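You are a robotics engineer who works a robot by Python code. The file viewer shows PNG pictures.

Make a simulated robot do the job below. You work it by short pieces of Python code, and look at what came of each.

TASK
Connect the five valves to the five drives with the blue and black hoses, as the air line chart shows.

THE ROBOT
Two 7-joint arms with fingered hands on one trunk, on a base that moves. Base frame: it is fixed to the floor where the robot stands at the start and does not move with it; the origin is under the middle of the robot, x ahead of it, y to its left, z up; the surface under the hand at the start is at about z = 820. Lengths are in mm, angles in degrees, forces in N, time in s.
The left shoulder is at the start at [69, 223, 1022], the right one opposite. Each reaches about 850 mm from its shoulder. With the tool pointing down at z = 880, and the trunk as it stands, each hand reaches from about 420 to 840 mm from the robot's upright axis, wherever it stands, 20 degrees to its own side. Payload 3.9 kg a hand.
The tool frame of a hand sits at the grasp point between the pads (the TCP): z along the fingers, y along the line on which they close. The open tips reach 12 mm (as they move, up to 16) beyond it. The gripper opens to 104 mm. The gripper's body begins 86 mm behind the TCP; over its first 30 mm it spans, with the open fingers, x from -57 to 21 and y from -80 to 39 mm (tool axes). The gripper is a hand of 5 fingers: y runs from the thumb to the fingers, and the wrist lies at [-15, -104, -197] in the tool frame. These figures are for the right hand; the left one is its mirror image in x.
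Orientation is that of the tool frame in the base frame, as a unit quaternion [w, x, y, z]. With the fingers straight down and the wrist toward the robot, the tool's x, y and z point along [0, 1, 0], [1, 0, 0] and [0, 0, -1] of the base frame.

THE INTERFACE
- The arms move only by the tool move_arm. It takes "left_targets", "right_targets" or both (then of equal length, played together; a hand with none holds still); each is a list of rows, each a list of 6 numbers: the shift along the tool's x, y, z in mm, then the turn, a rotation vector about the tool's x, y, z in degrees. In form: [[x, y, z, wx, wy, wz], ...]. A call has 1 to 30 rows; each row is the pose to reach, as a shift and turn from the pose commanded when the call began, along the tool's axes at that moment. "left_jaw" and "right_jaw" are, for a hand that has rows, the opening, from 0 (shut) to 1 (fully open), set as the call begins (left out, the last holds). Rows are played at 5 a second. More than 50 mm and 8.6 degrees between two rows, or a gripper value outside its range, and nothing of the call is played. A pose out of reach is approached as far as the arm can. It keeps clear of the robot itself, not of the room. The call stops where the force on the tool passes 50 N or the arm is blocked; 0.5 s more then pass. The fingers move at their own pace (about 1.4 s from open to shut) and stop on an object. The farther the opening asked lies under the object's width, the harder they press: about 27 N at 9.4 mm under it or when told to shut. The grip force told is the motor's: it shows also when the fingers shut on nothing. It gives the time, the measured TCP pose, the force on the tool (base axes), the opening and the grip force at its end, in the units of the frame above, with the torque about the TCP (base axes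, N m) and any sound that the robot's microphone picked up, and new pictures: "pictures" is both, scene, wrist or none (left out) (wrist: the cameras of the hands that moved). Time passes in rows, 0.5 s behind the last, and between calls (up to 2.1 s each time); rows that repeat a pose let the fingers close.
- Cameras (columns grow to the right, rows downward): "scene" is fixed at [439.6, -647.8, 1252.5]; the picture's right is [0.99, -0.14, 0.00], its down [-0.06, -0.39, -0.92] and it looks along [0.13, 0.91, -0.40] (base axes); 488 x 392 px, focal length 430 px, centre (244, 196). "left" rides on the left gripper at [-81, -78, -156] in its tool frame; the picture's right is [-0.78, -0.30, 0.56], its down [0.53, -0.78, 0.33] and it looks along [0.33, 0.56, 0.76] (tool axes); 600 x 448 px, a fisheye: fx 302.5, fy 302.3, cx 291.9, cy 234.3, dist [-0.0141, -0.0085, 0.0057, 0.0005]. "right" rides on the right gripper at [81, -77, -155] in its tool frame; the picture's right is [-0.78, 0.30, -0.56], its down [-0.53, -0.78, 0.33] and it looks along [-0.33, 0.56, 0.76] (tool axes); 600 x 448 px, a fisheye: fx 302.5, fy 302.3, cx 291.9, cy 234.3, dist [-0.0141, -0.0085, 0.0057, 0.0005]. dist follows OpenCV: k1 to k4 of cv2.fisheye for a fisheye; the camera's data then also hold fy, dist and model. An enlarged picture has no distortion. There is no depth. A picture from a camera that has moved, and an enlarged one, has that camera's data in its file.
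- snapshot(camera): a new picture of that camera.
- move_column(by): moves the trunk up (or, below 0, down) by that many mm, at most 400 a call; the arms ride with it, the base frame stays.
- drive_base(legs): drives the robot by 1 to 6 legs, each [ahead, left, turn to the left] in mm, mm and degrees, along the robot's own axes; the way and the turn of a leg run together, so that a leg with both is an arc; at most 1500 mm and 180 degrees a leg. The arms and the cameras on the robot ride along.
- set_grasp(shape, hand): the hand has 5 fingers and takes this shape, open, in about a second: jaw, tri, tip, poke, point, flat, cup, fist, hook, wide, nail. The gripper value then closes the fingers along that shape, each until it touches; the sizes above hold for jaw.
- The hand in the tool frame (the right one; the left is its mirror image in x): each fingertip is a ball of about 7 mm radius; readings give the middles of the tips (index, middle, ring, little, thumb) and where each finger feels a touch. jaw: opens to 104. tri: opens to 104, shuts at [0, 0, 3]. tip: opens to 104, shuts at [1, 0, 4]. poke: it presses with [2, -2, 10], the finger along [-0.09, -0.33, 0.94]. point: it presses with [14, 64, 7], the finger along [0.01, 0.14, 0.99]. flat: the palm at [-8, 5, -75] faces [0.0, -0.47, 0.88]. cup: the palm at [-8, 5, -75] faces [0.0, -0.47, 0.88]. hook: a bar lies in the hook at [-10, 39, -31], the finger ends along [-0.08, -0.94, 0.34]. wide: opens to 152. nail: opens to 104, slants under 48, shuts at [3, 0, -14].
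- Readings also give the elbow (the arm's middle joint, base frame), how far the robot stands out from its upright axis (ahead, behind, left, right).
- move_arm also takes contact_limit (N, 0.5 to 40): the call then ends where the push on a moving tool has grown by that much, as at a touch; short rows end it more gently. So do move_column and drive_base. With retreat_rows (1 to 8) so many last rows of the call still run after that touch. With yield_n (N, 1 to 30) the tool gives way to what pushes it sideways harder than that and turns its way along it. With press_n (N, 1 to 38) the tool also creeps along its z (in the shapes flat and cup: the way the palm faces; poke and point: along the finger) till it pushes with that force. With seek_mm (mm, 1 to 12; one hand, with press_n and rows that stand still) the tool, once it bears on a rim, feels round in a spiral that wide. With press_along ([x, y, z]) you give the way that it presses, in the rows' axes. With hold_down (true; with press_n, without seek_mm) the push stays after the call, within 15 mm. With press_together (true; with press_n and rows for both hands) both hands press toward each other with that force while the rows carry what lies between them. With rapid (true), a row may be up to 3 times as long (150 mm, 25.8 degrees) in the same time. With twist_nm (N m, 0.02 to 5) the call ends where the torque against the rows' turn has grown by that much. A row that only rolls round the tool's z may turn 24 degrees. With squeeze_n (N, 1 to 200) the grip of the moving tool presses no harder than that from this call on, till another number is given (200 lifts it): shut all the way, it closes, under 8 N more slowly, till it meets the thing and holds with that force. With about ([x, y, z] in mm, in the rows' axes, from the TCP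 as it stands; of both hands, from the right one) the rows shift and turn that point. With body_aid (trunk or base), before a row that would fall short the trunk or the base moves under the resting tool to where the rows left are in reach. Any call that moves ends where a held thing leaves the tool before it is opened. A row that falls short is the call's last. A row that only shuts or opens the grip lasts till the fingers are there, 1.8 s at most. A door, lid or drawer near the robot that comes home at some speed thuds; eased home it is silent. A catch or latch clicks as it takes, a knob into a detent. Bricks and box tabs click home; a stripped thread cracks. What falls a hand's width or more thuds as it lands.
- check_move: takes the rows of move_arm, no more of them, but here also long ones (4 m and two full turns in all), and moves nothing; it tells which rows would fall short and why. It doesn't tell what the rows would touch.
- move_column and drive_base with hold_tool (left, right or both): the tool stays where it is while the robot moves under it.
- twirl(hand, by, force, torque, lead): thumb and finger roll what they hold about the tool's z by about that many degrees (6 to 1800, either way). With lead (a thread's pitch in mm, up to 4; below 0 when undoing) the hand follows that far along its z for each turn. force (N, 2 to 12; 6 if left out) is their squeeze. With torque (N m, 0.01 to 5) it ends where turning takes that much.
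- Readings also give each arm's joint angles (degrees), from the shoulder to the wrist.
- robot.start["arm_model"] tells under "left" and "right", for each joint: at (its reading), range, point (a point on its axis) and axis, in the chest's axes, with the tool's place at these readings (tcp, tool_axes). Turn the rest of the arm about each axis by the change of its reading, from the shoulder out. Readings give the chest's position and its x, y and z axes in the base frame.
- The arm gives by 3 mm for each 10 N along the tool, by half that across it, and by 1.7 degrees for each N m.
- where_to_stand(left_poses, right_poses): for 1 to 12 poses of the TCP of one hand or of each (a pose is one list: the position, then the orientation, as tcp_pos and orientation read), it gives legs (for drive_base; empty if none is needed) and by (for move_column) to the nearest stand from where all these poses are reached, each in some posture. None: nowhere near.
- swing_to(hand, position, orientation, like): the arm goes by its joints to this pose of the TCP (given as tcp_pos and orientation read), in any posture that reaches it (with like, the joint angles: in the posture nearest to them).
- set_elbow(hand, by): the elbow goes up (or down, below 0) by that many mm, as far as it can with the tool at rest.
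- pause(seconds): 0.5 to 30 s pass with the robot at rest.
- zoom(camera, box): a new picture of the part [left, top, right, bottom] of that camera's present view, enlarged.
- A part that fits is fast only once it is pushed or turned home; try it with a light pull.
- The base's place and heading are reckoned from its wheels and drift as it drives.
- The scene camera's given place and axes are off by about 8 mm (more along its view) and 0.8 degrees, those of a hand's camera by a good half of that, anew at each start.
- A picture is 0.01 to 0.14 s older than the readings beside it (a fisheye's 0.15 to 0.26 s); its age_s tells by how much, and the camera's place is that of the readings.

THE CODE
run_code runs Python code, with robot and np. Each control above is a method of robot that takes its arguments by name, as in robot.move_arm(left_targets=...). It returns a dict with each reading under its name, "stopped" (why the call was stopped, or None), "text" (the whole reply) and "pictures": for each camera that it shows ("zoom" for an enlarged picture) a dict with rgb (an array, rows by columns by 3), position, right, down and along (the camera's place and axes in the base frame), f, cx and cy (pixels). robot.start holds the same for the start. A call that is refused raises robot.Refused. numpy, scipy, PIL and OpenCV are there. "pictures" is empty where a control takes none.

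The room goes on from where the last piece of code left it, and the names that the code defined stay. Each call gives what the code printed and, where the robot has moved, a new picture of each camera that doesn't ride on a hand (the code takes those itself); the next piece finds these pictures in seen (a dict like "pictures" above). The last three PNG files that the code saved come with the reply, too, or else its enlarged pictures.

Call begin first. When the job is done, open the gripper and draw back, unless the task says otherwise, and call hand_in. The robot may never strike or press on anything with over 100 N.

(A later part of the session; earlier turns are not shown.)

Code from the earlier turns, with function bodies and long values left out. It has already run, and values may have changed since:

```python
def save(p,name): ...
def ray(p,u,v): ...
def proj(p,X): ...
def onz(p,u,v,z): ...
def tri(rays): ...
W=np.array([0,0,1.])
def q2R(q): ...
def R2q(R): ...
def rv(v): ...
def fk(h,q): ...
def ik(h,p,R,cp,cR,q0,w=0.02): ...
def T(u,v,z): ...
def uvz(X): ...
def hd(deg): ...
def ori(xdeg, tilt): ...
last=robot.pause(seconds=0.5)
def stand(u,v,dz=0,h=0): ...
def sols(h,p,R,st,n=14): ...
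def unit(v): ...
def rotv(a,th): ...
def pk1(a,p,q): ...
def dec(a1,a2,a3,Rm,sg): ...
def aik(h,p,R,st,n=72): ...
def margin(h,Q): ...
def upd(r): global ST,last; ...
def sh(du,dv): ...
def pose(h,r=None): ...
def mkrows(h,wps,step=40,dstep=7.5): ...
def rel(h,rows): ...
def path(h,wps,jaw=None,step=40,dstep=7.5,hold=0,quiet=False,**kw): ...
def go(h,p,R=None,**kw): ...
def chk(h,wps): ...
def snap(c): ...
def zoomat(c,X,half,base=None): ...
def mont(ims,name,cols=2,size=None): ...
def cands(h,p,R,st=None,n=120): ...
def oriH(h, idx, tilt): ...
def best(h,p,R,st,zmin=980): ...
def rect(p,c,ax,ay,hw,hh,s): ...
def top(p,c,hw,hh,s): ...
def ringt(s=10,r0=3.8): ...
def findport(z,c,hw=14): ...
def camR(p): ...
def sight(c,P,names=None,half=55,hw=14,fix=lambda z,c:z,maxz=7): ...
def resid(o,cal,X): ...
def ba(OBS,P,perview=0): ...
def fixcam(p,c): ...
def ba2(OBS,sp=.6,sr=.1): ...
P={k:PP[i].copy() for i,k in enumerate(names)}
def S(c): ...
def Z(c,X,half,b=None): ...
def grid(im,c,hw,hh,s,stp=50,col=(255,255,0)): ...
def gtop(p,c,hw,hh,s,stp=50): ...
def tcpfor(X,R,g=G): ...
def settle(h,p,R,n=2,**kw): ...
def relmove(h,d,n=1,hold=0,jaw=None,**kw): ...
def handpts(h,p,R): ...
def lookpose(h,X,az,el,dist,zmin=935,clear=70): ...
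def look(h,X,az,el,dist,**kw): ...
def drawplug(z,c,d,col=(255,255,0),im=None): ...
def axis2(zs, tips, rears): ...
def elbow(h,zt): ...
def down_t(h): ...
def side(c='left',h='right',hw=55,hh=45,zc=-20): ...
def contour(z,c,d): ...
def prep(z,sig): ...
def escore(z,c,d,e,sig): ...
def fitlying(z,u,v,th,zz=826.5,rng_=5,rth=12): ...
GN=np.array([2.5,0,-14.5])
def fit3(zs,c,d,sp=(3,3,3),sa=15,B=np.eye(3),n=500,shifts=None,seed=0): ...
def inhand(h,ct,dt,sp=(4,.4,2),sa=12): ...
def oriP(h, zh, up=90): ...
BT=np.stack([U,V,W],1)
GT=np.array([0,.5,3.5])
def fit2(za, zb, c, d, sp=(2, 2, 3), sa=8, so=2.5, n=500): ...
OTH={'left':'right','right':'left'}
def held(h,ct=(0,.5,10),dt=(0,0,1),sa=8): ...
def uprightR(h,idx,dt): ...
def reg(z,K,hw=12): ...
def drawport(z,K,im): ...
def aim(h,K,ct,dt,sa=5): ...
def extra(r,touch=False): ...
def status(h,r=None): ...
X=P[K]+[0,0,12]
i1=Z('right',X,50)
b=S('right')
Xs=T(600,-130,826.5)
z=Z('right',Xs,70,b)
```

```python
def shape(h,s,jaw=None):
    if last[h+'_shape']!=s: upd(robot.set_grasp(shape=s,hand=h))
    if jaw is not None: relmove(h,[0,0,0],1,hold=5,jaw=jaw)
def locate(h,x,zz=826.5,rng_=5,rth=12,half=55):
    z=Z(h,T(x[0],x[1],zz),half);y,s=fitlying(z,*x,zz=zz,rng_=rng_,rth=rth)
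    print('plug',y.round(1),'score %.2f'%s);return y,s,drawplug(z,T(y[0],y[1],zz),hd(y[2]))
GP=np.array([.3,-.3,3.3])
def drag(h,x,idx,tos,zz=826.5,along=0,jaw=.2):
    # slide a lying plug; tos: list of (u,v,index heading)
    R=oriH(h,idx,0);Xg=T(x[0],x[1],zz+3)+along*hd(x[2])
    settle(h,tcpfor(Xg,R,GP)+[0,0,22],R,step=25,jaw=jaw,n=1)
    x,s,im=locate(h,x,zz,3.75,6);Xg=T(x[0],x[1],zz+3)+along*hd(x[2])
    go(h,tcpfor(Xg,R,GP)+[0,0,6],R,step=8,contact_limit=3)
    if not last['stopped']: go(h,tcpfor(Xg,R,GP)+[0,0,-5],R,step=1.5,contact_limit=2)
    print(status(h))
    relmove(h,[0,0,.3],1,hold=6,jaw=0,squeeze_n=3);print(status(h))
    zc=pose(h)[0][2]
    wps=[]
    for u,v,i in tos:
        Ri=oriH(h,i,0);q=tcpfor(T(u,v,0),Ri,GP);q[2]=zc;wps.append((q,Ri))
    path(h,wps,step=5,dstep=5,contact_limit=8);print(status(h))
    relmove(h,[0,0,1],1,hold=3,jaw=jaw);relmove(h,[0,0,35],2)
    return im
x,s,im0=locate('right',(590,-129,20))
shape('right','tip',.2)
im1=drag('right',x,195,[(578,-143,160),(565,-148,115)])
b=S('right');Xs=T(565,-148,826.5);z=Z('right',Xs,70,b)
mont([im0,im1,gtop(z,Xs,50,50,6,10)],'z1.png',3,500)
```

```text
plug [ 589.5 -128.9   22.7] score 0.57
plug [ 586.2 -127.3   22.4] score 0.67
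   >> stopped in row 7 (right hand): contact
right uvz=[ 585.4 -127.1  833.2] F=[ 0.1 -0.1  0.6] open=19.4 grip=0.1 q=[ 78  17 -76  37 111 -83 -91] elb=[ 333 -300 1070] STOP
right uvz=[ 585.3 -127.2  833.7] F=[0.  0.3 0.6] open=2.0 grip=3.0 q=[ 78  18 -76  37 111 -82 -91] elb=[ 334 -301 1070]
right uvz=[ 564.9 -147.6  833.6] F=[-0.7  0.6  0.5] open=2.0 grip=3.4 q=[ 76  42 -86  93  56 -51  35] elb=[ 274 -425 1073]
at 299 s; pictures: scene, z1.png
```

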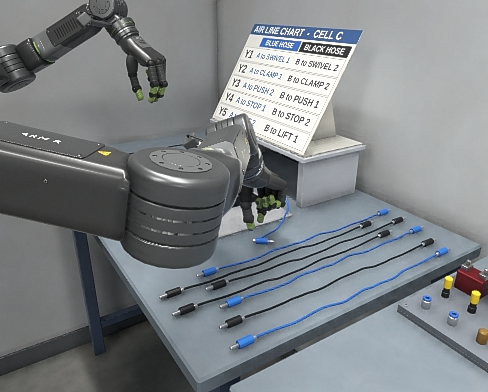

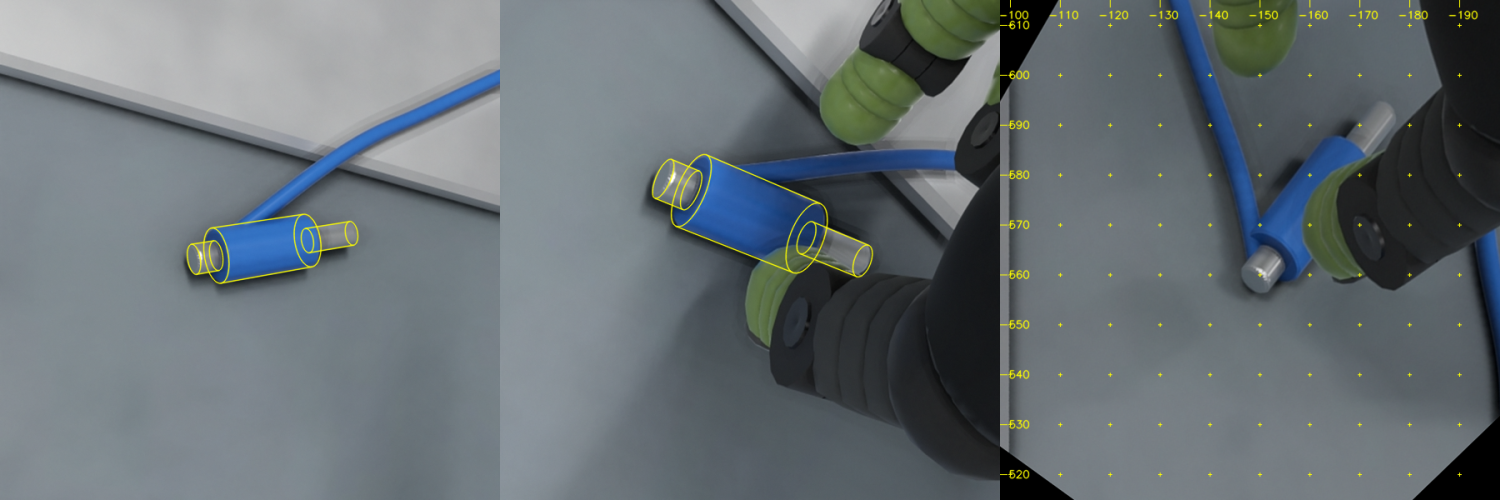

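```python
def GNh(h): return np.array([3.0 if h=='right' else -3.0,-.4,-14.5])
def nhover(h,x,skew=0,jaw=.2,along=5,zz=826.5,up=60):
    R=oriH(h,x[2]+180+skew,0);Xg=T(x[0],x[1],zz+2.5)+along*hd(x[2])
    go(h,tcpfor(Xg,R,GNh(h))+[0,0,up+20],R)
    shape(h,'nail',jaw)
    settle(h,tcpfor(Xg,R,GNh(h))+[0,0,19],R,step=20,n=1);print(status(h))
    return locate(h,x,zz,5,12)
def ngrab(h,x,skew=0,along=5,zz=826.5,jaw=None):
    R=oriH(h,x[2]+180+skew,0);Xg=T(x[0],x[1],zz+2.5)+along*hd(x[2])
    go(h,tcpfor(Xg,R,GNh(h))+[0,0,15],R,step=6,hold=1)
    x,s,im0=locate(h,x,zz,2.5,6);Xg=T(x[0],x[1],zz+2.5)+along*hd(x[2])
    p=pose(h)[0];q=tcpfor(Xg,R,GNh(h))
    path(h,[(q+[0,0,13],R),(q+[0,0,-5],R)],step=2,contact_limit=2.5);print(status(h),extra(last,True))
    z0=Z(h,Xg,55)
    return x,z0
def nclose(h):
    relmove(h,[0,0,0],1,hold=7,jaw=0,squeeze_n=5,press_n=3);print(status(h),extra(last,True))
    relmove(h,T(0,0,10),2);
    if last['stopped']: print(status(h));return None,None,Z(h,pose(h)[0],55)
    relmove(h,[0,0,0],1,hold=2,jaw=0,squeeze_n=13);print(status(h),extra(last,True))
    s=1 if h=='right' else -1
    c_,d_,sc,im=inhand(h,np.array([7.5*s,-1.5,-10.5]),np.array([-1.*s,0,0]),(3,.5,1),8);print('inhand',c_,d_,round(sc,2))
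    return c_,d_,im
x,s,im0=nhover('right',(574,-160,325),jaw=.18)
x,z0=ngrab('right',x,along=6)
mont([im0,z0],'z1.png',3,500)
```

```text
right uvz=[ 580.7 -164.1  833.6] F=[-0.4 -0.2 -0.5] open=19.0 grip=0.0 q=[ 75  40 -82  77  92 -49 -24] elb=[ 277 -419 1073]
plug [ 571.5 -158.6  321.8] score 0.58
plug [ 568.2 -159.2  320.7] score 0.54
   >> stopped in row 11 (right hand): contact
right uvz=[ 575.1 -165.7  816.5] F=[ 0.8 -0.   0.2] open=20.0 grip=0.0 q=[ 73  41 -83  79  88 -45 -19] elb=[ 271 -422 1065] STOP stopped in row 11 (right hand): contact
at 310 s; pictures: scene, z1.png
```

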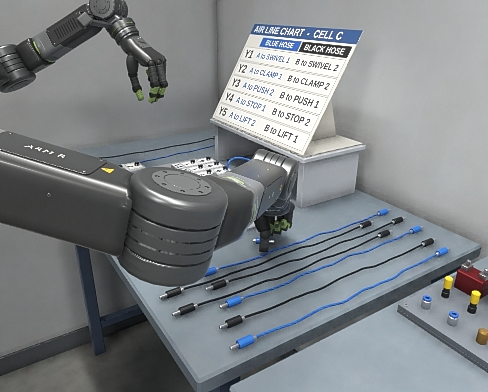

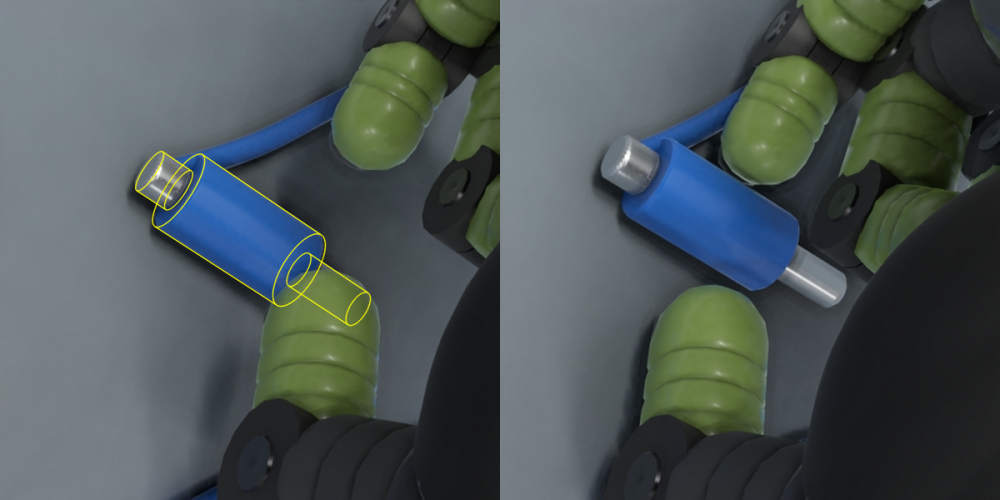

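```python
relmove('right',[0,0,0],1,hold=5,press_n=4);print(status('right'),extra(last,True),last['right_fingertips'])
relmove('right',[0,0,0],1,hold=7,jaw=.13,press_n=4);print(status('right'),extra(last,True),last['right_fingertips'])
p,Rm=pose('right')
mont([Z('right',p+Rm@GN,55),Z('right',p+Rm@[0,-30,-10],90),Z('scene',p,42)],'z1.png',3,500)
```

```text
right uvz=[ 575.3 -163.6  813.3] F=[ 0.2 -0.1  2.3] open=19.6 grip=0.1 q=[ 73  41 -83  79  88 -45 -19] elb=[ 268 -422 1066]  [[3.0, 17.0, -13.7], [-8.6, -4.7, -46.9], [-24.4, -7.4, -54.6], [-35.4, -8.7, -61.1], [2.2, -17.1, -14.6]]
right uvz=[ 576.3 -164.   813.3] F=[1.3 0.7 3.9] open=14.4 grip=0.1 q=[ 73  41 -83  79  88 -45 -19] elb=[ 272 -423 1064]  [[2.7, 15.2, -14.2], [-9.0, -3.8, -47.7], [-24.4, -7.4, -54.6], [-37.1, -8.1, -61.7], [3.0, -15.1, -15.3]]
at 314 s; pictures: scene, z1.png
```

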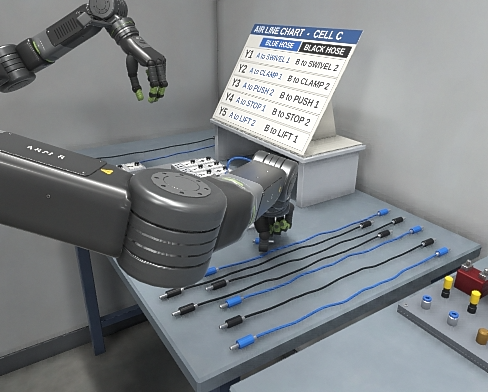

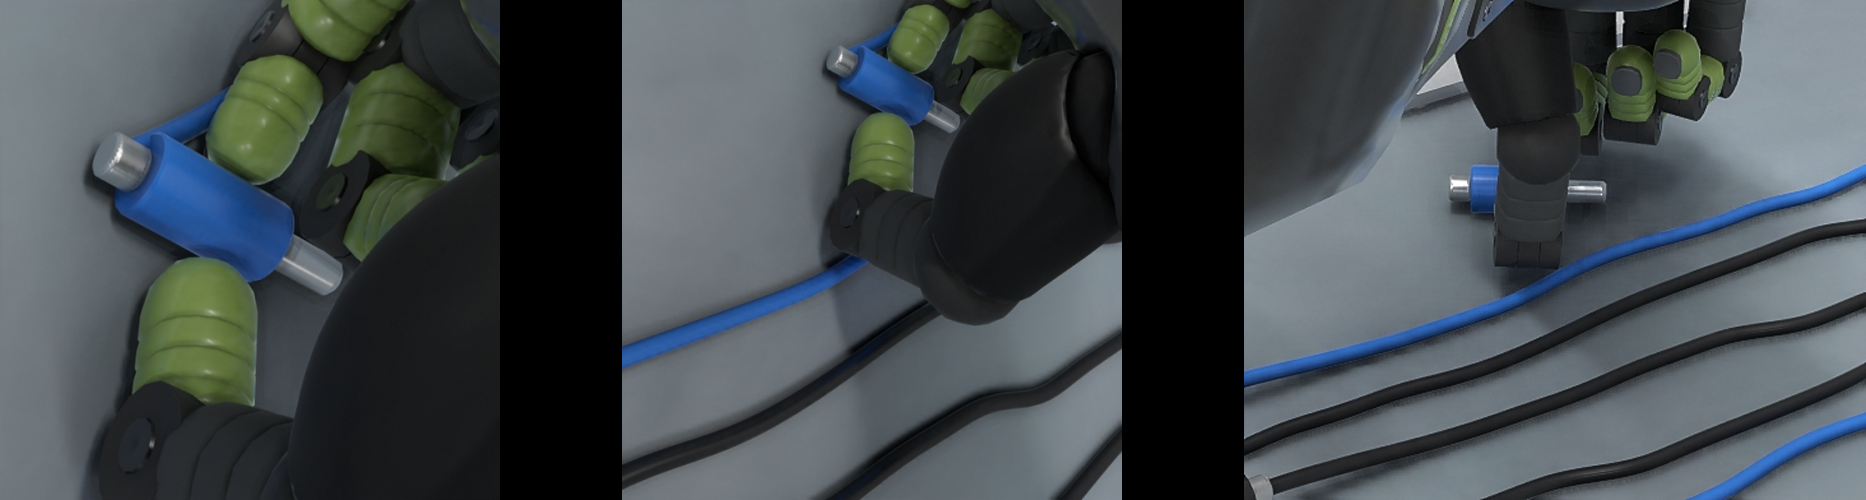

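```python
c_,d_,im0=nclose('right')
if c_ is not None:
    path('right',[(T(570,-160,900),oriH('right',130,0)),(T(540,-100,990),oriH('right',100,-35)),(T(520,-20,1000),oriP('right',90))],step=20,dstep=6);print(status('right'))
    go('left',T(500,110,1070),oriH('left',200,0),jaw=.25);print(status('left'))
p,Rm=pose('right');bl=S('left');b=S('right')
mont([im0,bl,b,Z('left',p,70,bl)],'z1.png',2,450)
```

```text
right uvz=[ 575.5 -164.   814.5] F=[0.8 0.7 3.1] open=9.2 grip=5.3 q=[ 73  41 -83  79  88 -45 -19] elb=[ 269 -423 1064] right_touch: [[3.3, 6.1, -13.5], -, -, -, [4.2, -7.3, -15.6]]
right uvz=[ 573.6 -163.7  822.7] F=[-0.  -0.1 -0.2] open=8.4 grip=12.6 q=[ 74  41 -83  80  88 -46 -18] elb=[ 270 -425 1066] right_touch: [[2.9, 6.3, -14.4], -, -, -, [2.8, -6.6, -16.2]]
inhand [  7.55   0.45 -13.56] [-0.99  0.12  0.01] 0.48
right uvz=[520.9 -21.  999.3] F=[0.4 0.2 0.3] open=8.4 grip=13.2 q=[ 46  43 -57 103 103  -6  46] elb=[ 204 -436  975]
left uvz=[ 501.1  108.8 1066.7] F=[-0.7  0.9  0.7] open=25.2 grip=0.0 q=[ 84  36 -55  92  94 -84 -16] elb=[ 296  405 1119]
at 324 s; pictures: scene, z1.png
```

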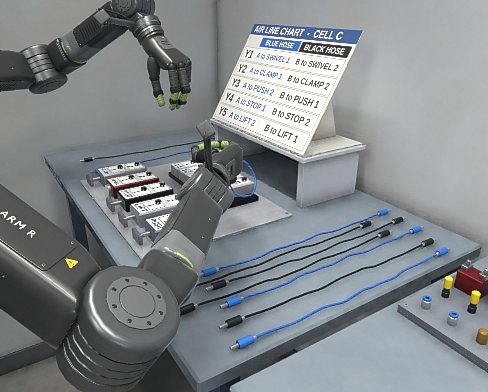

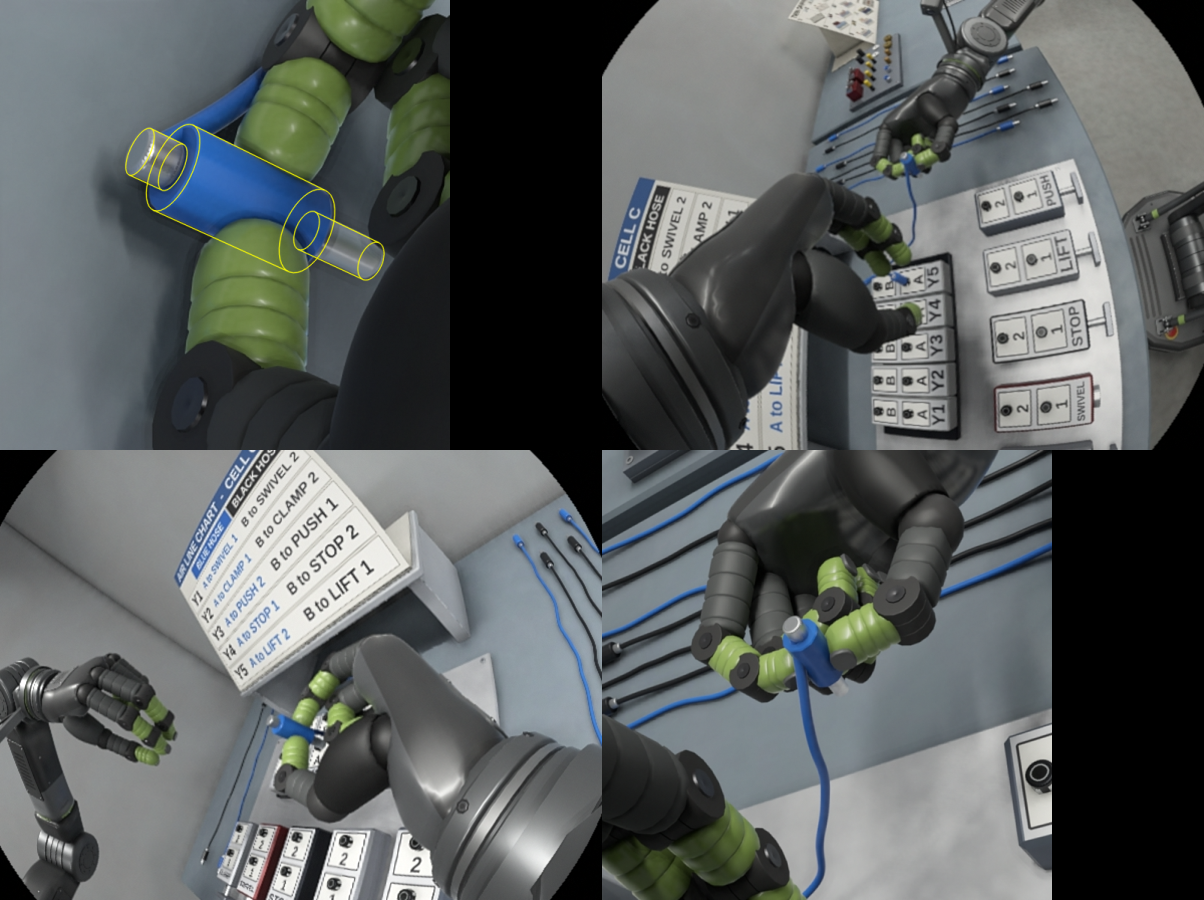

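```python
def pickfit(h,ct=None,dt=None,sa=14):
    s=1 if h=='right' else -1
    ct=np.array([7.5*s,-1,-11.5]) if ct is None else ct;dt=np.array([-1.*s,0,0]) if dt is None else dt
    p,Rm=pose(h);c=p+Rm@ct;za=Z(h,c,50);zb=Z(OTH[h],c,50)
    c,d,o,s1,s2=fit2(za,zb,c,Rm@dt,(1.5,1.5,2.5),sa,so=3,n=900)
    ct,dt=Rm.T@(c-p),Rm.T@d
    print('pick c',ct,'d',dt,'world',uvz(c),uvz(d),'off',uvz(o),'scores %.2f %.2f'%(s1,s2))
    return ct,dt,c,d,o,[drawplug(za,c,d),drawplug(zb,c+o,d)]
pct,pdt,c,d,o,ims=pickfit('right')
mont(ims,'z1.png',2)
```

```text
pick c [  7.86  -0.72 -11.37] d [-0.99  0.1  -0.  ] world [ 520.45  -33.09 1007.01] [ 0.1  0.  -1. ] off [-1.26  0.44 -1.09] scores 0.61 0.50
at 324 s; pictures: z1.png
```

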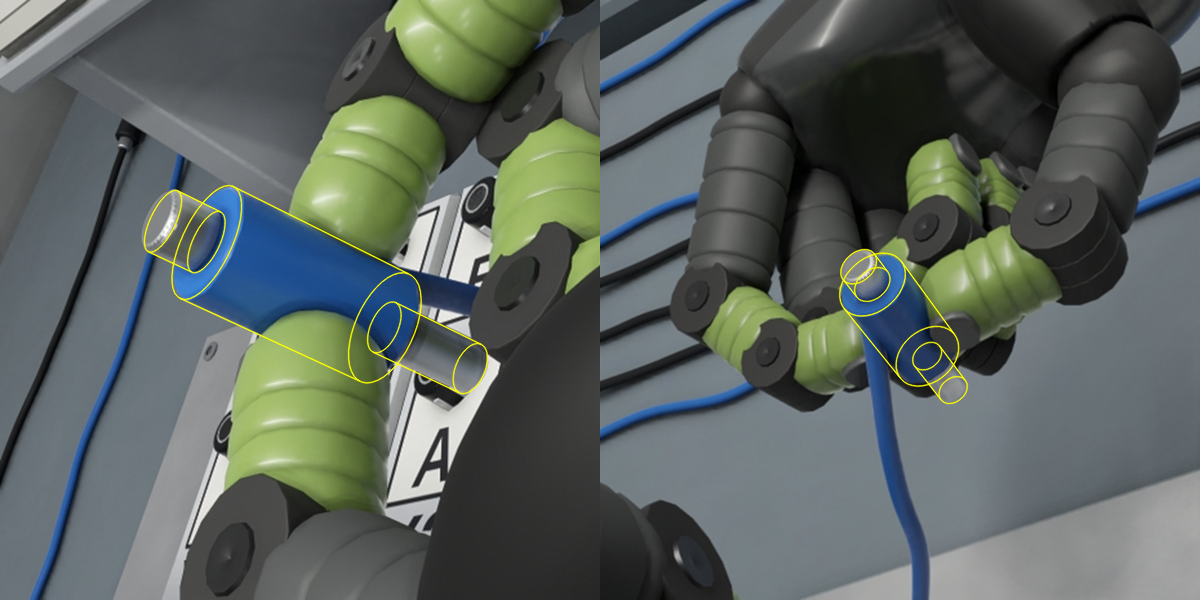

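```python
def alignR(R0,d):
    z=R0[:,2];a=np.cross(z,d);s=np.linalg.norm(a)
    return (rotv(a/s,np.arctan2(s,z@d)) if s>1e-6 else np.eye(3))@R0
def receive(hr,c,d,o,idx,back=6.0):
    RL=alignR(oriH(hr,idx,0),d);cc=c+o;Xg=cc-back*d
    path(hr,[(tcpfor(Xg,RL,GT)-70*d,RL),(tcpfor(Xg,RL,GT)-28*d,RL)],step=22,jaw=.25,hold=1);print(status(hr))
    z=Z(hr,cc,50);c2,d2,s=fit3([z],cc,d,(2.5,2.5,.7),3,BT,n=1500);print('recv fit',uvz(c2-cc),uvz(d2),round(s,2))
    im=drawplug(z,c2,d2)
    if s<.42 or np.linalg.norm(c2-cc)>6: print('POOR FIT');return False,[im]
    Xg=c2-back*d2
    go(hr,tcpfor(Xg,RL,GT),RL,step=3,contact_limit=3.5);print(status(hr),extra(last,True))
    if last['stopped'] and np.linalg.norm(pose(hr)[0]-tcpfor(Xg,RL,GT))>2.5: return False,[im,Z(hr,cc,50)]
    relmove(hr,[0,0,0],1,hold=7,jaw=0,squeeze_n=9);print(status(hr),extra(last,True))
    return 3<last[hr+'_opening']<8.5,[im,Z(hr,cc,50),Z(OTH[hr],cc,60)]
ok,ims=receive('left',c,d,o,190);print(ok)
mont(ims,'z1.png',3,500)
```

```text
left uvz=[ 515.4  -31.3 1045.6] F=[-0.1 -0.1  0.3] open=25.6 grip=0.0 q=[ 85  18 -62  84  86 -77 -20] elb=[ 340  310 1121]
recv fit [ 1.78 -1.8  -0.05] [ 0.11 -0.   -0.99] 0.56
left uvz=[ 519.2  -34.4 1015.5] F=[-0.   0.2  0.1] open=25.6 grip=0.0 q=[ 82  18 -63  84  84 -74 -21] elb=[ 338  305 1101] right_touch: [[4.0, 5.9, -13.8], -, -, -, [3.6, -6.8, -15.4]]
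left uvz=[ 519.3  -34.8 1015.9] F=[-0.  -1.1  0.4] open=7.3 grip=9.1 q=[ 82  18 -63  84  84 -74 -21] elb=[ 338  305 1101] left_touch: [[-8.1, 6.5, 5.5], [10.2, 6.4, 9.1], -, -, [0.4, -3.9, 3.2]] | right_touch: [[3.7, 7.0, -14.5], -, -, -, [3.4, -6.8, -17.3]]
True
at 332 s; pictures: scene, z1.png
```

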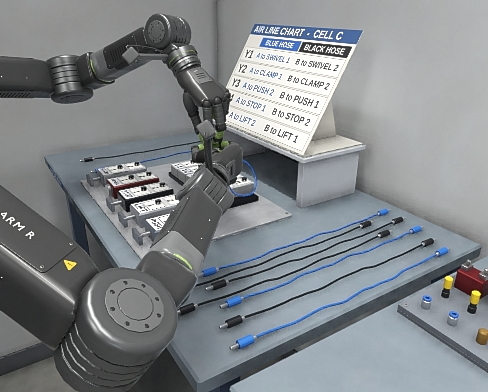

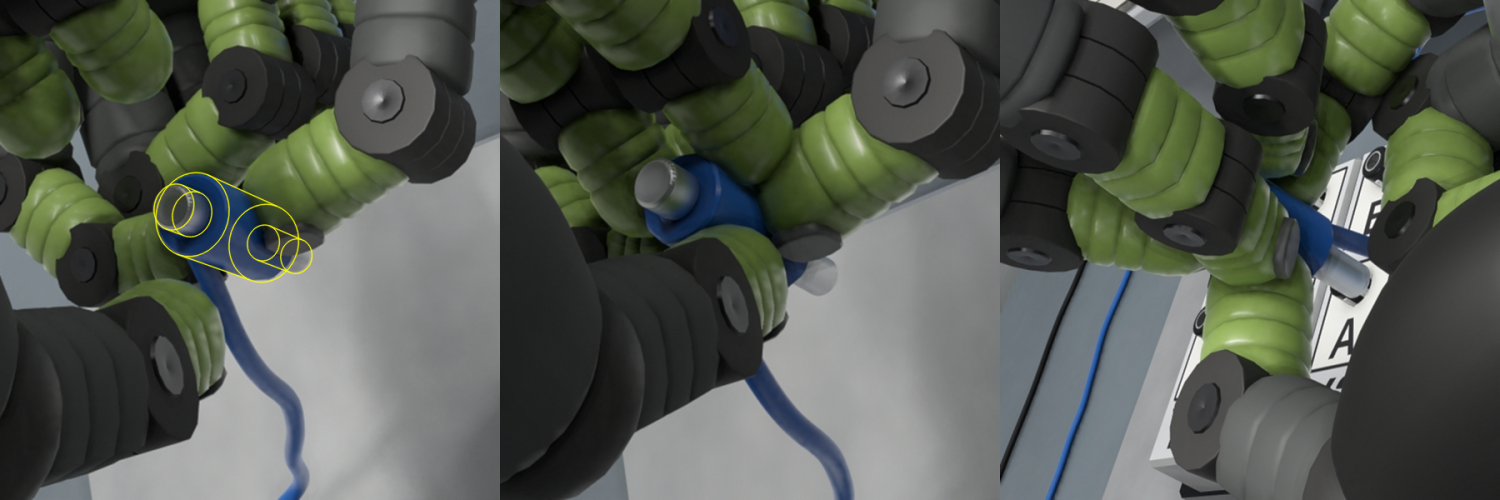

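```python
def letgo(hp):
    hr=OTH[hp];p,Rm=pose(hp)
    relmove(hp,T(0,0,-1.5),1,hold=3,jaw=.16);print(status(hr),extra(last,True))
    relmove(hp,T(0,0,-2),1,hold=2,jaw=.26)
    relmove(hp,-40*Rm[:,2]+[0,0,-10],4)
    relmove(hr,[0,0,0],1,hold=4,jaw=0,squeeze_n=20);print(status(hr),extra(last,True))
    return held(hr,(0,.7,8),(0,-.05,1))
ct,dt,ims=letgo('right')
mont(ims,'z1.png',2,500)
```

```text
left uvz=[ 519.3  -34.5 1015.7] F=[-0.2 -0.4  0. ] open=6.9 grip=8.8 q=[ 82  18 -63  84  84 -74 -21] elb=[ 338  305 1101] left_touch: [[-5.5, 4.7, 3.2], [5.6, 6.0, 3.7], -, -, [0.5, -4.7, 2.6]]
left uvz=[ 519.2  -34.6 1015.6] F=[0.1 0.  0.1] open=4.2 grip=20.1 q=[ 82  18 -63  84  84 -74 -21] elb=[ 338  305 1101] left_touch: [[-4.8, 3.6, 2.1], [7.1, 6.3, 3.0], -, -, [0.0, -2.0, 1.9]]
held c [0.96 2.65 7.69] d [-0.03 -0.18  0.98] tip [ 0.23 -1.64 31.8 ] off [ 0.13 -0.27 -0.63] scores 0.40 0.53
at 337 s; pictures: scene, z1.png
```

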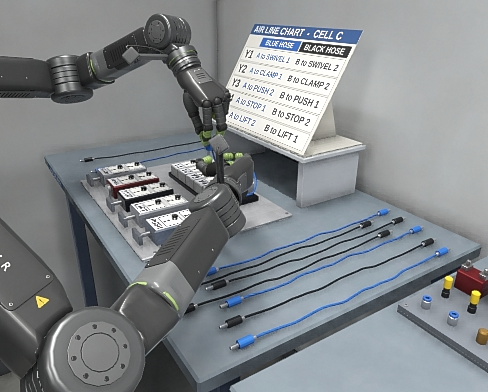

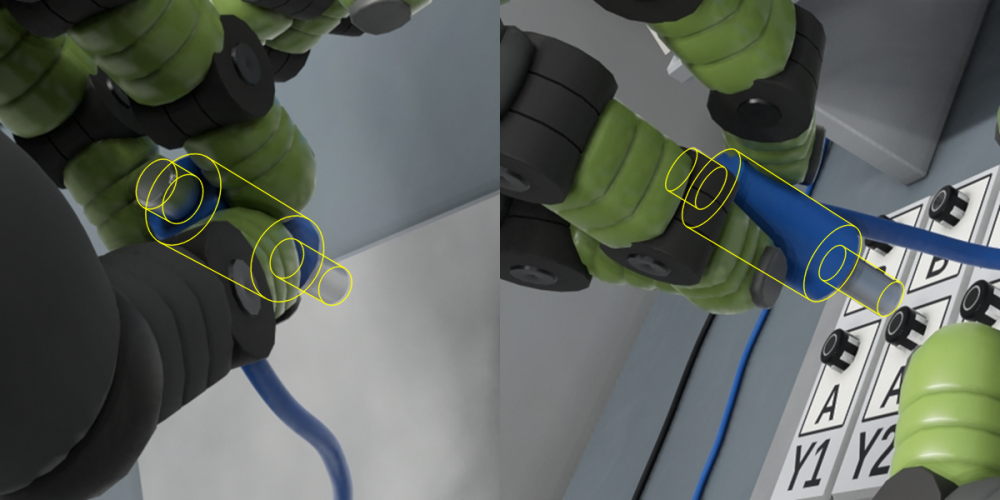

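```python
relmove('left',[0,0,0],1,hold=2,jaw=0,squeeze_n=12);print(status('left'),last['left_fingertips'][:2],last['left_fingertips'][4])
path('right',[(T(470,-140,1010),oriP('right',90,60)),(T(450,-190,1030),oriH('right',100,-20))],step=25);print(status('right'))
K='LIFT2';RL=uprightR('left',195,dt);tip=ct+24.5*dt
path('left',[(P[K]+[0,0,90]-RL@tip,RL)],step=15);settle('left',P[K]+[0,0,18]-RL@tip,RL,step=15,n=1);print(status('left'),last['left_fingertips'][:2],last['left_fingertips'][4])
look('right',P[K]+[0,0,10],250,25,270)
off,d,ct2,dt2,ims=aim('left',K,ct,dt);print(ct2,dt2)
mont([S('left'),S('right')]+ims,'z1.png',2,450)
```

```text
left uvz=[ 519.3  -34.6 1015.6] F=[-0.2  0.  -0.3] open=2.8 grip=12.2 q=[ 82  18 -63  84  84 -74 -21] elb=[ 338  305 1101] [[-9.0, 5.5, 2.7], [10.2, 10.5, 3.5]] [-2.2, -6.5, 2.0]
right uvz=[ 449.9 -190.9 1030.1] F=[0.6 0.4 0.5] open=26.1 grip=0.0 q=[ 78  65 -59 122  78 -69  52] elb=[ 178 -511 1120]
left uvz=[481.1  50.9 919.7] F=[-0.1 -0.9 -0.1] open=3.2 grip=12.0 q=[ 63  38 -58 101  85 -61 -24] elb=[ 265  410 1021] [[-7.3, 5.3, 3.7], [10.2, 10.5, 3.5]] [-0.6, -5.9, 2.5]
right uvz=[561.  -88.8 943.9] F=[-0.4  0.2  0. ] open=26.1 grip=0.1 q=[ 78  44 -79 108  59 -46 -52] elb=[ 270 -434 1090]
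aim tip off [-0.18 -0.7  17.6 ] own [-1.62  0.37 17.6 ] tilt [-0.28  1.31] port [ 1.7  -0.22] [ 2.28 -1.03] sc 0.95 0.95 0.36 0.46
[2.08 2.01 8.1 ] [-0.03 -0.2   0.98]
at 349 s; pictures: scene, z1.png
```

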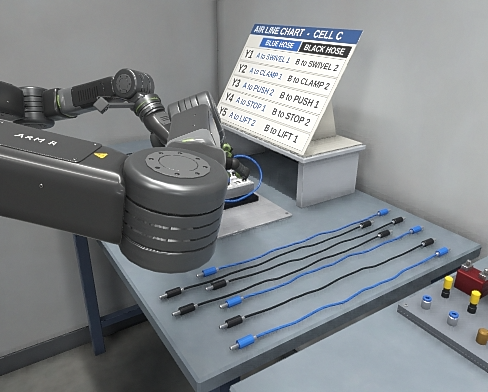

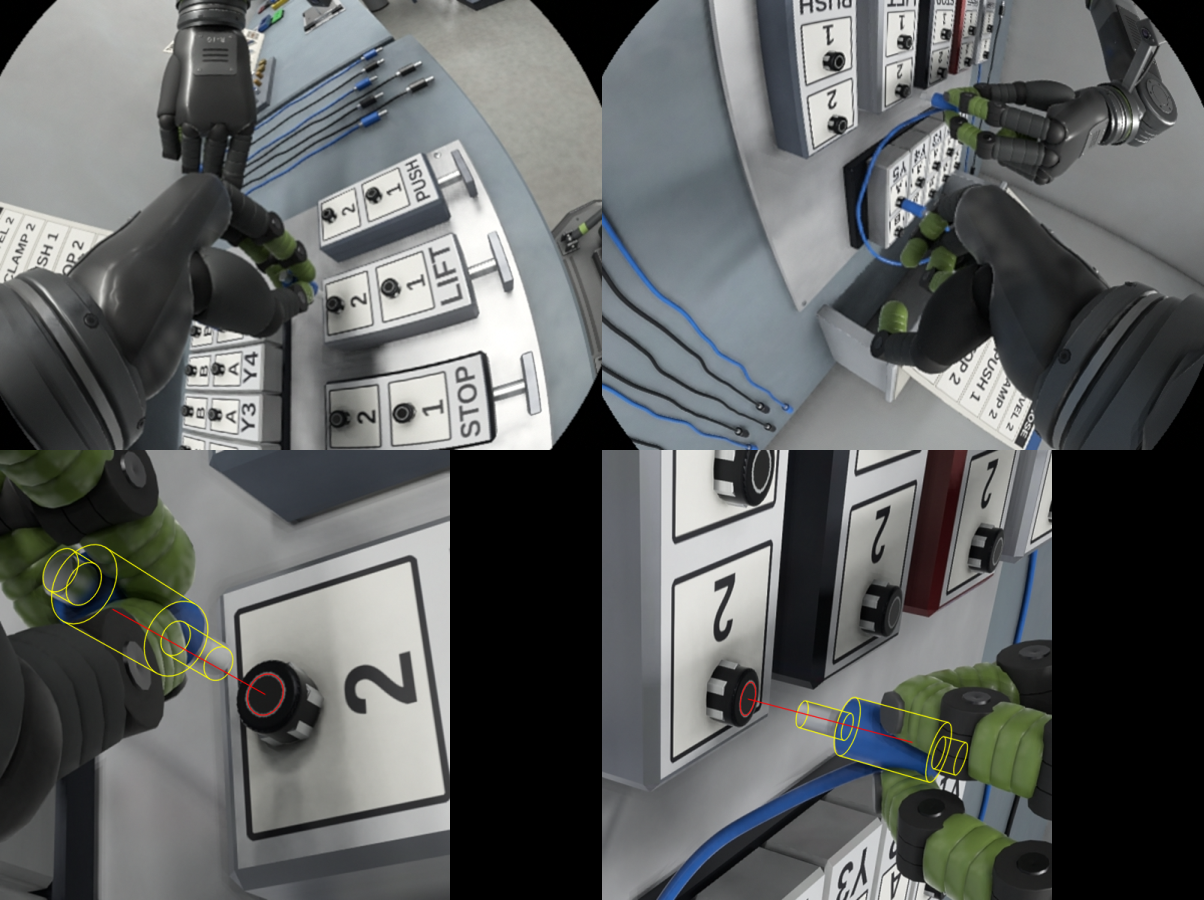

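```python
def fz(h): return uvz(np.array(last.get(h+'_mean force',last[h+'_force'])))
def enter(h,K,off):
    # returns depth of the tip below the mouth, by the hand's travel
    z0=pose(h)[0][2]-off[2]
    relmove(h,-off+[0,0,3],4,hold=1)
    for i in range(8):
        relmove(h,T(0,0,-2.5 if i else -4),2,hold=2)
        dep=z0-pose(h)[0][2];f=fz(h);print('  dep %.1f'%dep,f.round(1),last[h+'_opening'],last[h+'_grip_force'])
        if f[2]>5.5 or dep>6.5 or last['stopped']: break
    return z0,dep
def home(h,z0,sq=18,fmax=19):
    snapd=False
    for i in range(14):
        f=fz(h);relmove(h,T(0,0,-2.5 if f[2]<11 else -1.5),2,hold=2,jaw=0,squeeze_n=sq)
        dep=z0-pose(h)[0][2];f=fz(h);print('  dep %.1f'%dep,f.round(1),last[h+'_opening'],last[h+'_grip_force'])
        if 'snap' in last['text'] or 'click' in last['text']: snapd=True;break
        if f[2]>fmax or dep>17 or last['stopped']: break
    return snapd
z0,dep=enter('left',K,off)
X=P[K]+[0,0,12];ims=[Z('right',X,50)]
if dep>4.5: print('snap',home('left',z0))
mont(ims+[Z('right',X,50),Z('left',X,50)],'z1.png',3,450)
```

```text
dep -1.1 [-0.6  0.7  2.1] 3.2 12.3
  dep 1.5 [-1.3  0.8  3.1] 3.2 11.9
  dep 3.2 [-0.9  0.6  5.2] 3.2 12.0
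  dep 4.6 [-1.6  1.5  5.7] 3.2 12.3
  dep 6.4 [-1.   1.8  7.7] 2.4 18.0
  dep 6.9 [-2.   2.3 10.1] 2.4 18.2
  dep 7.2 [-2.   4.5 14.5] 2.4 18.2
  dep 8.9 [-1.5  3.8 14.5] 2.4 17.9
  dep 9.4 [-2.4  4.7 16.5] 2.4 18.1
   >> heard: snap
  dep 11.0 [-1.9  3.2 12.8] 2.4 17.8
snap True
at 360 s; pictures: scene, z1.png
```

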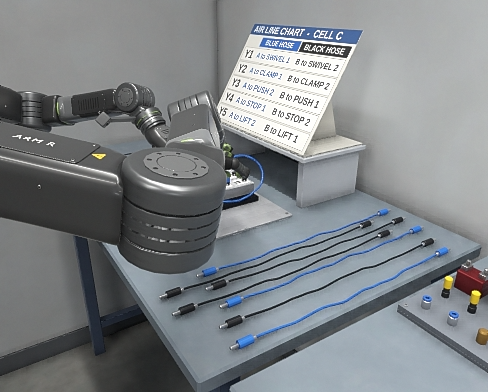

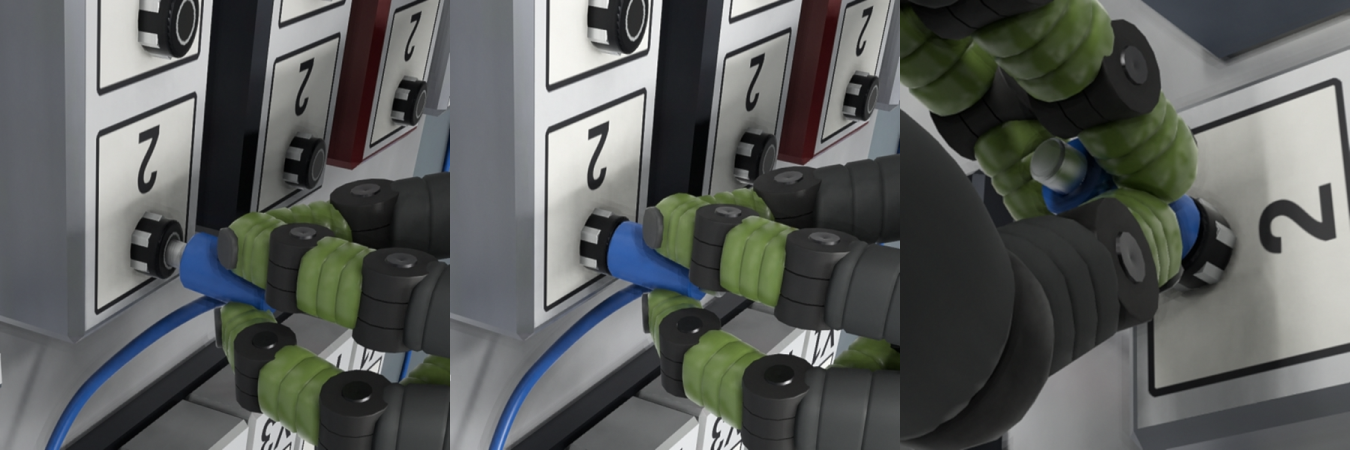

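```python
def tug(h,K):
    z1=pose(h)[0][2]
    for i in range(10):
        f=fz(h)[2];relmove(h,T(0,0,float(np.clip((f+4)*.55,1.2,6))),2,hold=2,jaw=0,squeeze_n=14)
        if fz(h)[2]<-2.8 or last['stopped'] or pose(h)[0][2]-z1>6: break
    print('tug',fz(h).round(1),'rise %.1f'%(pose(h)[0][2]-z1),last[h+'_opening'])
    relmove(h,T(0,0,-1.5),1,hold=4,jaw=.21)
    relmove(h,T(0,0,32),4,contact_limit=6);relmove(h,T(0,0,70),4);print(status(h))
    z=Z(OTH[h],P[K]+[0,0,12],50);z['rgb']=drawplug(z,P[K]+[0,0,12.3],-W,im=z['rgb'].copy()) if False else z['rgb']
    return z
z=tug('left',K)
go('left',T(500,200,1060),oriH('left',210,0))
path('right',[(T(520,-200,1020),oriH('right',130,0)),(T(480,-290,990),oriH('right',100,0))]);print(status('right'))
b=S('right');bl=S('left')
mont([z,gtop(bl,T(560,60,875),220,170,1.6),gtop(b,T(440,-260,826),160,140,2)],'z1.png',3,500)
```

```text
tug [ 0.6  1.4 -5.3] rise 3.4 1.8
left uvz=[482.2  50.3 997. ] F=[ 0.9 -0.1  0.1] open=23.1 grip=0.1 q=[ 71  37 -55 102  89 -68 -19] elb=[ 284  408 1058]
right uvz=[ 480.4 -290.5  990.6] F=[0.1 0.5 0.1] open=26.1 grip=0.1 q=[ 79  69 -66 116  68 -71  37] elb=[ 158 -523 1124]
at 373 s; pictures: scene, z1.png
```

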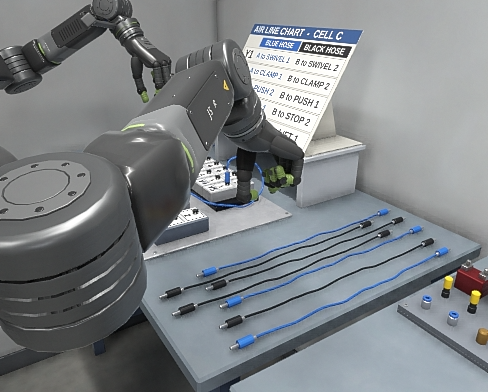

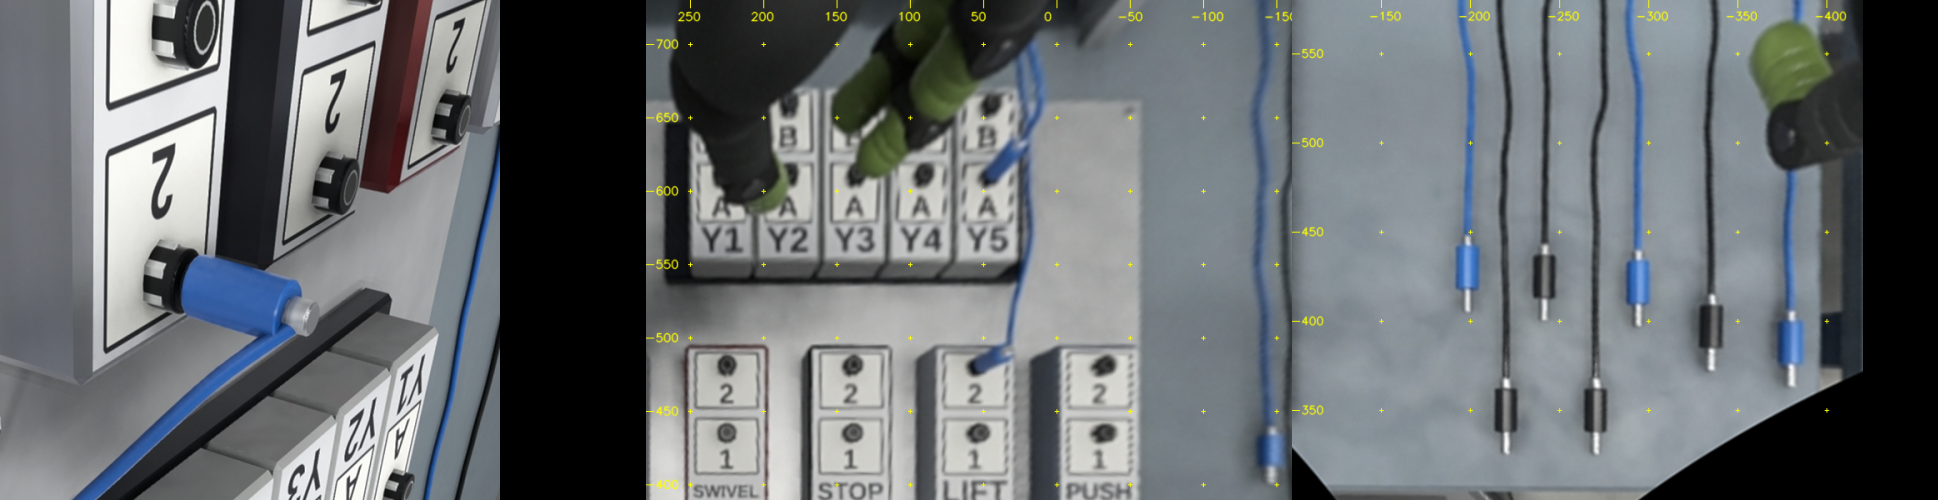

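```python
NEAR=dict(b2=(430,-198),k3=(350,-220),k4=(426,-242),k5=(350,-270),b6=(422,-295),k7=(398,-336),b8=(388,-380))
def bestq(h,p,R,st,zmin=1000):
    Q,E=aik(h,p,R,st,72);k=(E[:,2]>zmin)&(Q[:,5]<0)&(Q[:,1]<95)
    if not k.any(): return -1,None,None
    m=np.where(k,margin(h,Q),-1);i=m.argmax();return m[i],Q[i],E[i]
for du,dv in[(0,0),(-80,0),(0,100),(-60,100)]:
    print(du,dv)
    for n,(u,v) in NEAR.items():
        o=[bestq('right',T(u-5,v,814),oriH('right',a,0),sh(du,dv)) for a in(0,10,20,30)]
        print('  ',n,[int(x[0]) for x in o],None if o[1][1] is None else (o[1][1].round().astype(int).tolist(),uvz(o[1][2]).round().astype(int).tolist()))
```

```text
0 0
   b2 [6, 11, 15, 21] ([91, 29, -113, 106, 68, -102, 161], [322, -367, 1131])
   k3 [-1, 2, 6, 13] ([84, 37, -109, 124, 63, -111, 170], [295, -409, 1101])
   k4 [8, 13, 19, 23] ([90, 37, -113, 110, 64, -102, 157], [300, -406, 1130])
   k5 [2, 7, 11, 11] ([87, 46, -113, 126, 60, -106, 164], [264, -449, 1118])
   b6 [13, 17, 21, 23] ([94, 45, -118, 112, 62, -97, 153], [272, -443, 1144])
   k7 [15, 19, 22, 20] ([101, 51, -128, 118, 60, -92, 153], [245, -470, 1167])
   b8 [19, 20, 22, 19] ([100, 60, -127, 119, 55, -92, 146], [205, -501, 1159])
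-80 0
   b2 [17, 22, 24, 25] ([97, 21, -122, 88, 75, -91, 150], [260, -324, 1163])
   k3 [7, 12, 17, 23] ([91, 33, -113, 108, 66, -102, 159], [232, -387, 1130])
   k4 [19, 24, 25, 26] ([98, 28, -123, 91, 72, -90, 147], [245, -362, 1164])
   k5 [11, 17, 20, 24] ([94, 40, -117, 110, 64, -98, 155], [209, -422, 1144])
   b6 [22, 24, 26, 28] ([97, 36, -122, 94, 67, -89, 143], [222, -404, 1160])
   k7 [23, 23, 26, 29] ([95, 46, -118, 100, 61, -91, 141], [190, -446, 1148])
   b8 [23, 24, 28, 31] ([93, 53, -116, 102, 57, -90, 136], [159, -475, 1142])
0 100
   b2 [13, 19, 21, 25] ([98, 43, -123, 111, 64, -94, 153], [278, -337, 1159])
   k3 [7, 12, 13, 11] ([90, 56, -117, 127, 55, -102, 157], [227, -385, 1131])
   k4 [17, 21, 22, 25] ([96, 51, -121, 112, 59, -93, 147], [246, -369, 1152])
   k5 [13, 17, 14, 12] ([93, 64, -120, 126, 51, -98, 149], [184, -413, 1140])
   b6 [21, 22, 27, 27] ([93, 61, -116, 111, 53, -93, 138], [203, -402, 1140])
   k7 [22, 23, 27, 25] ([90, 70, -113, 114, 49, -91, 133], [158, -425, 1135])
   b8 [23, 28, 29, 27] ([92, 76, -116, 112, 47, -86, 127], [125, -438, 1140])
-60 100
   b2 [21, 22, 26, 28] ([99, 37, -124, 97, 67, -89, 145], [239, -309, 1166])
   k3 [14, 18, 22, 22] ([99, 48, -126, 115, 62, -93, 153], [200, -356, 1164])
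   k4 [22, 24, 28, 30] ([98, 44, -123, 98, 63, -88, 141], [215, -340, 1160])
   k5 [18, 22, 23, 23] ([97, 57, -122, 114, 56, -93, 145], [160, -391, 1152])
   b6 [24, 27, 29, 32] ([96, 52, -119, 98, 58, -87, 134], [182, -373, 1150])
   k7 [24, 28, 31, 34] ([95, 60, -119, 101, 55, -86, 130], [145, -401, 1148])
   b8 [28, 30, 33, 38] ([90, 67, -112, 100, 51, -85, 123], [111, -419, 1135])
at 373 s; pictures: none, as the robot has not moved
```

```python
def slide(h,x,idx,tos,zz=826.5,along=0):
    R=oriH(h,idx,0);Xg=T(x[0],x[1],zz+8.5)+along*hd(x[2])
    go(h,tcpfor(Xg,R,GP)+[0,0,70],R);shape(h,'tip',.07)
    settle(h,tcpfor(Xg,R,GP)+[0,0,18],R,step=25,n=1)
    x,s,im=locate(h,x,zz,5,12);Xg=T(x[0],x[1],zz+8.5)+along*hd(x[2])
    path(h,[(tcpfor(Xg,R,GP)+[0,0,6],R),(tcpfor(Xg,R,GP)+[0,0,-5],R)],step=2,contact_limit=3)
    relmove(h,[0,0,0],1,hold=3,press_n=2.5);print(status(h),extra(last,True))
    zc=pose(h)[0][2];wps=[]
    for u,v,i in tos:
        Ri=oriH(h,i,0);q=tcpfor(T(u,v,0),Ri,GP);q[2]=zc;wps.append((q,Ri))
    path(h,wps,step=4,dstep=4,hold=2,press_n=2.5);print(status(h))
    relmove(h,[0,0,4],2);relmove(h,[0,0,45],2)
    return im
im0=slide('right',(429,-197,180),180,[(432,-168,192)])
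x,s,im1=locate('right',(432,-168,192),rng_=7.5,rth=18)
mont([im0,im1,S('right')],'z1.png',3,450)
```

```text
plug [ 428.  -199.9  180.8] score 0.56
right uvz=[ 427.9 -199.5  834.6] F=[0.1 0.  2. ] open=9.6 grip=6.5 q=[ 64  57 -72  99 104 -63 -58] elb=[ 202 -489 1062] right_touch: [[0.6, 5.6, 5.0], -, -, -, [-0.1, -6.0, 6.2]]
right uvz=[ 431.5 -167.2  833.5] F=[-0.4 -1.1  3. ] open=8.0 grip=4.3 q=[ 65  49 -72  94 105 -70 -66] elb=[ 233 -459 1052]
   >> stopped in row 2 (right hand): the held thing left the tool; the commanded pose is now the measured one
plug [ 431.4 -165.8  183. ] score 0.50
at 390 s; pictures: scene, z1.png
```

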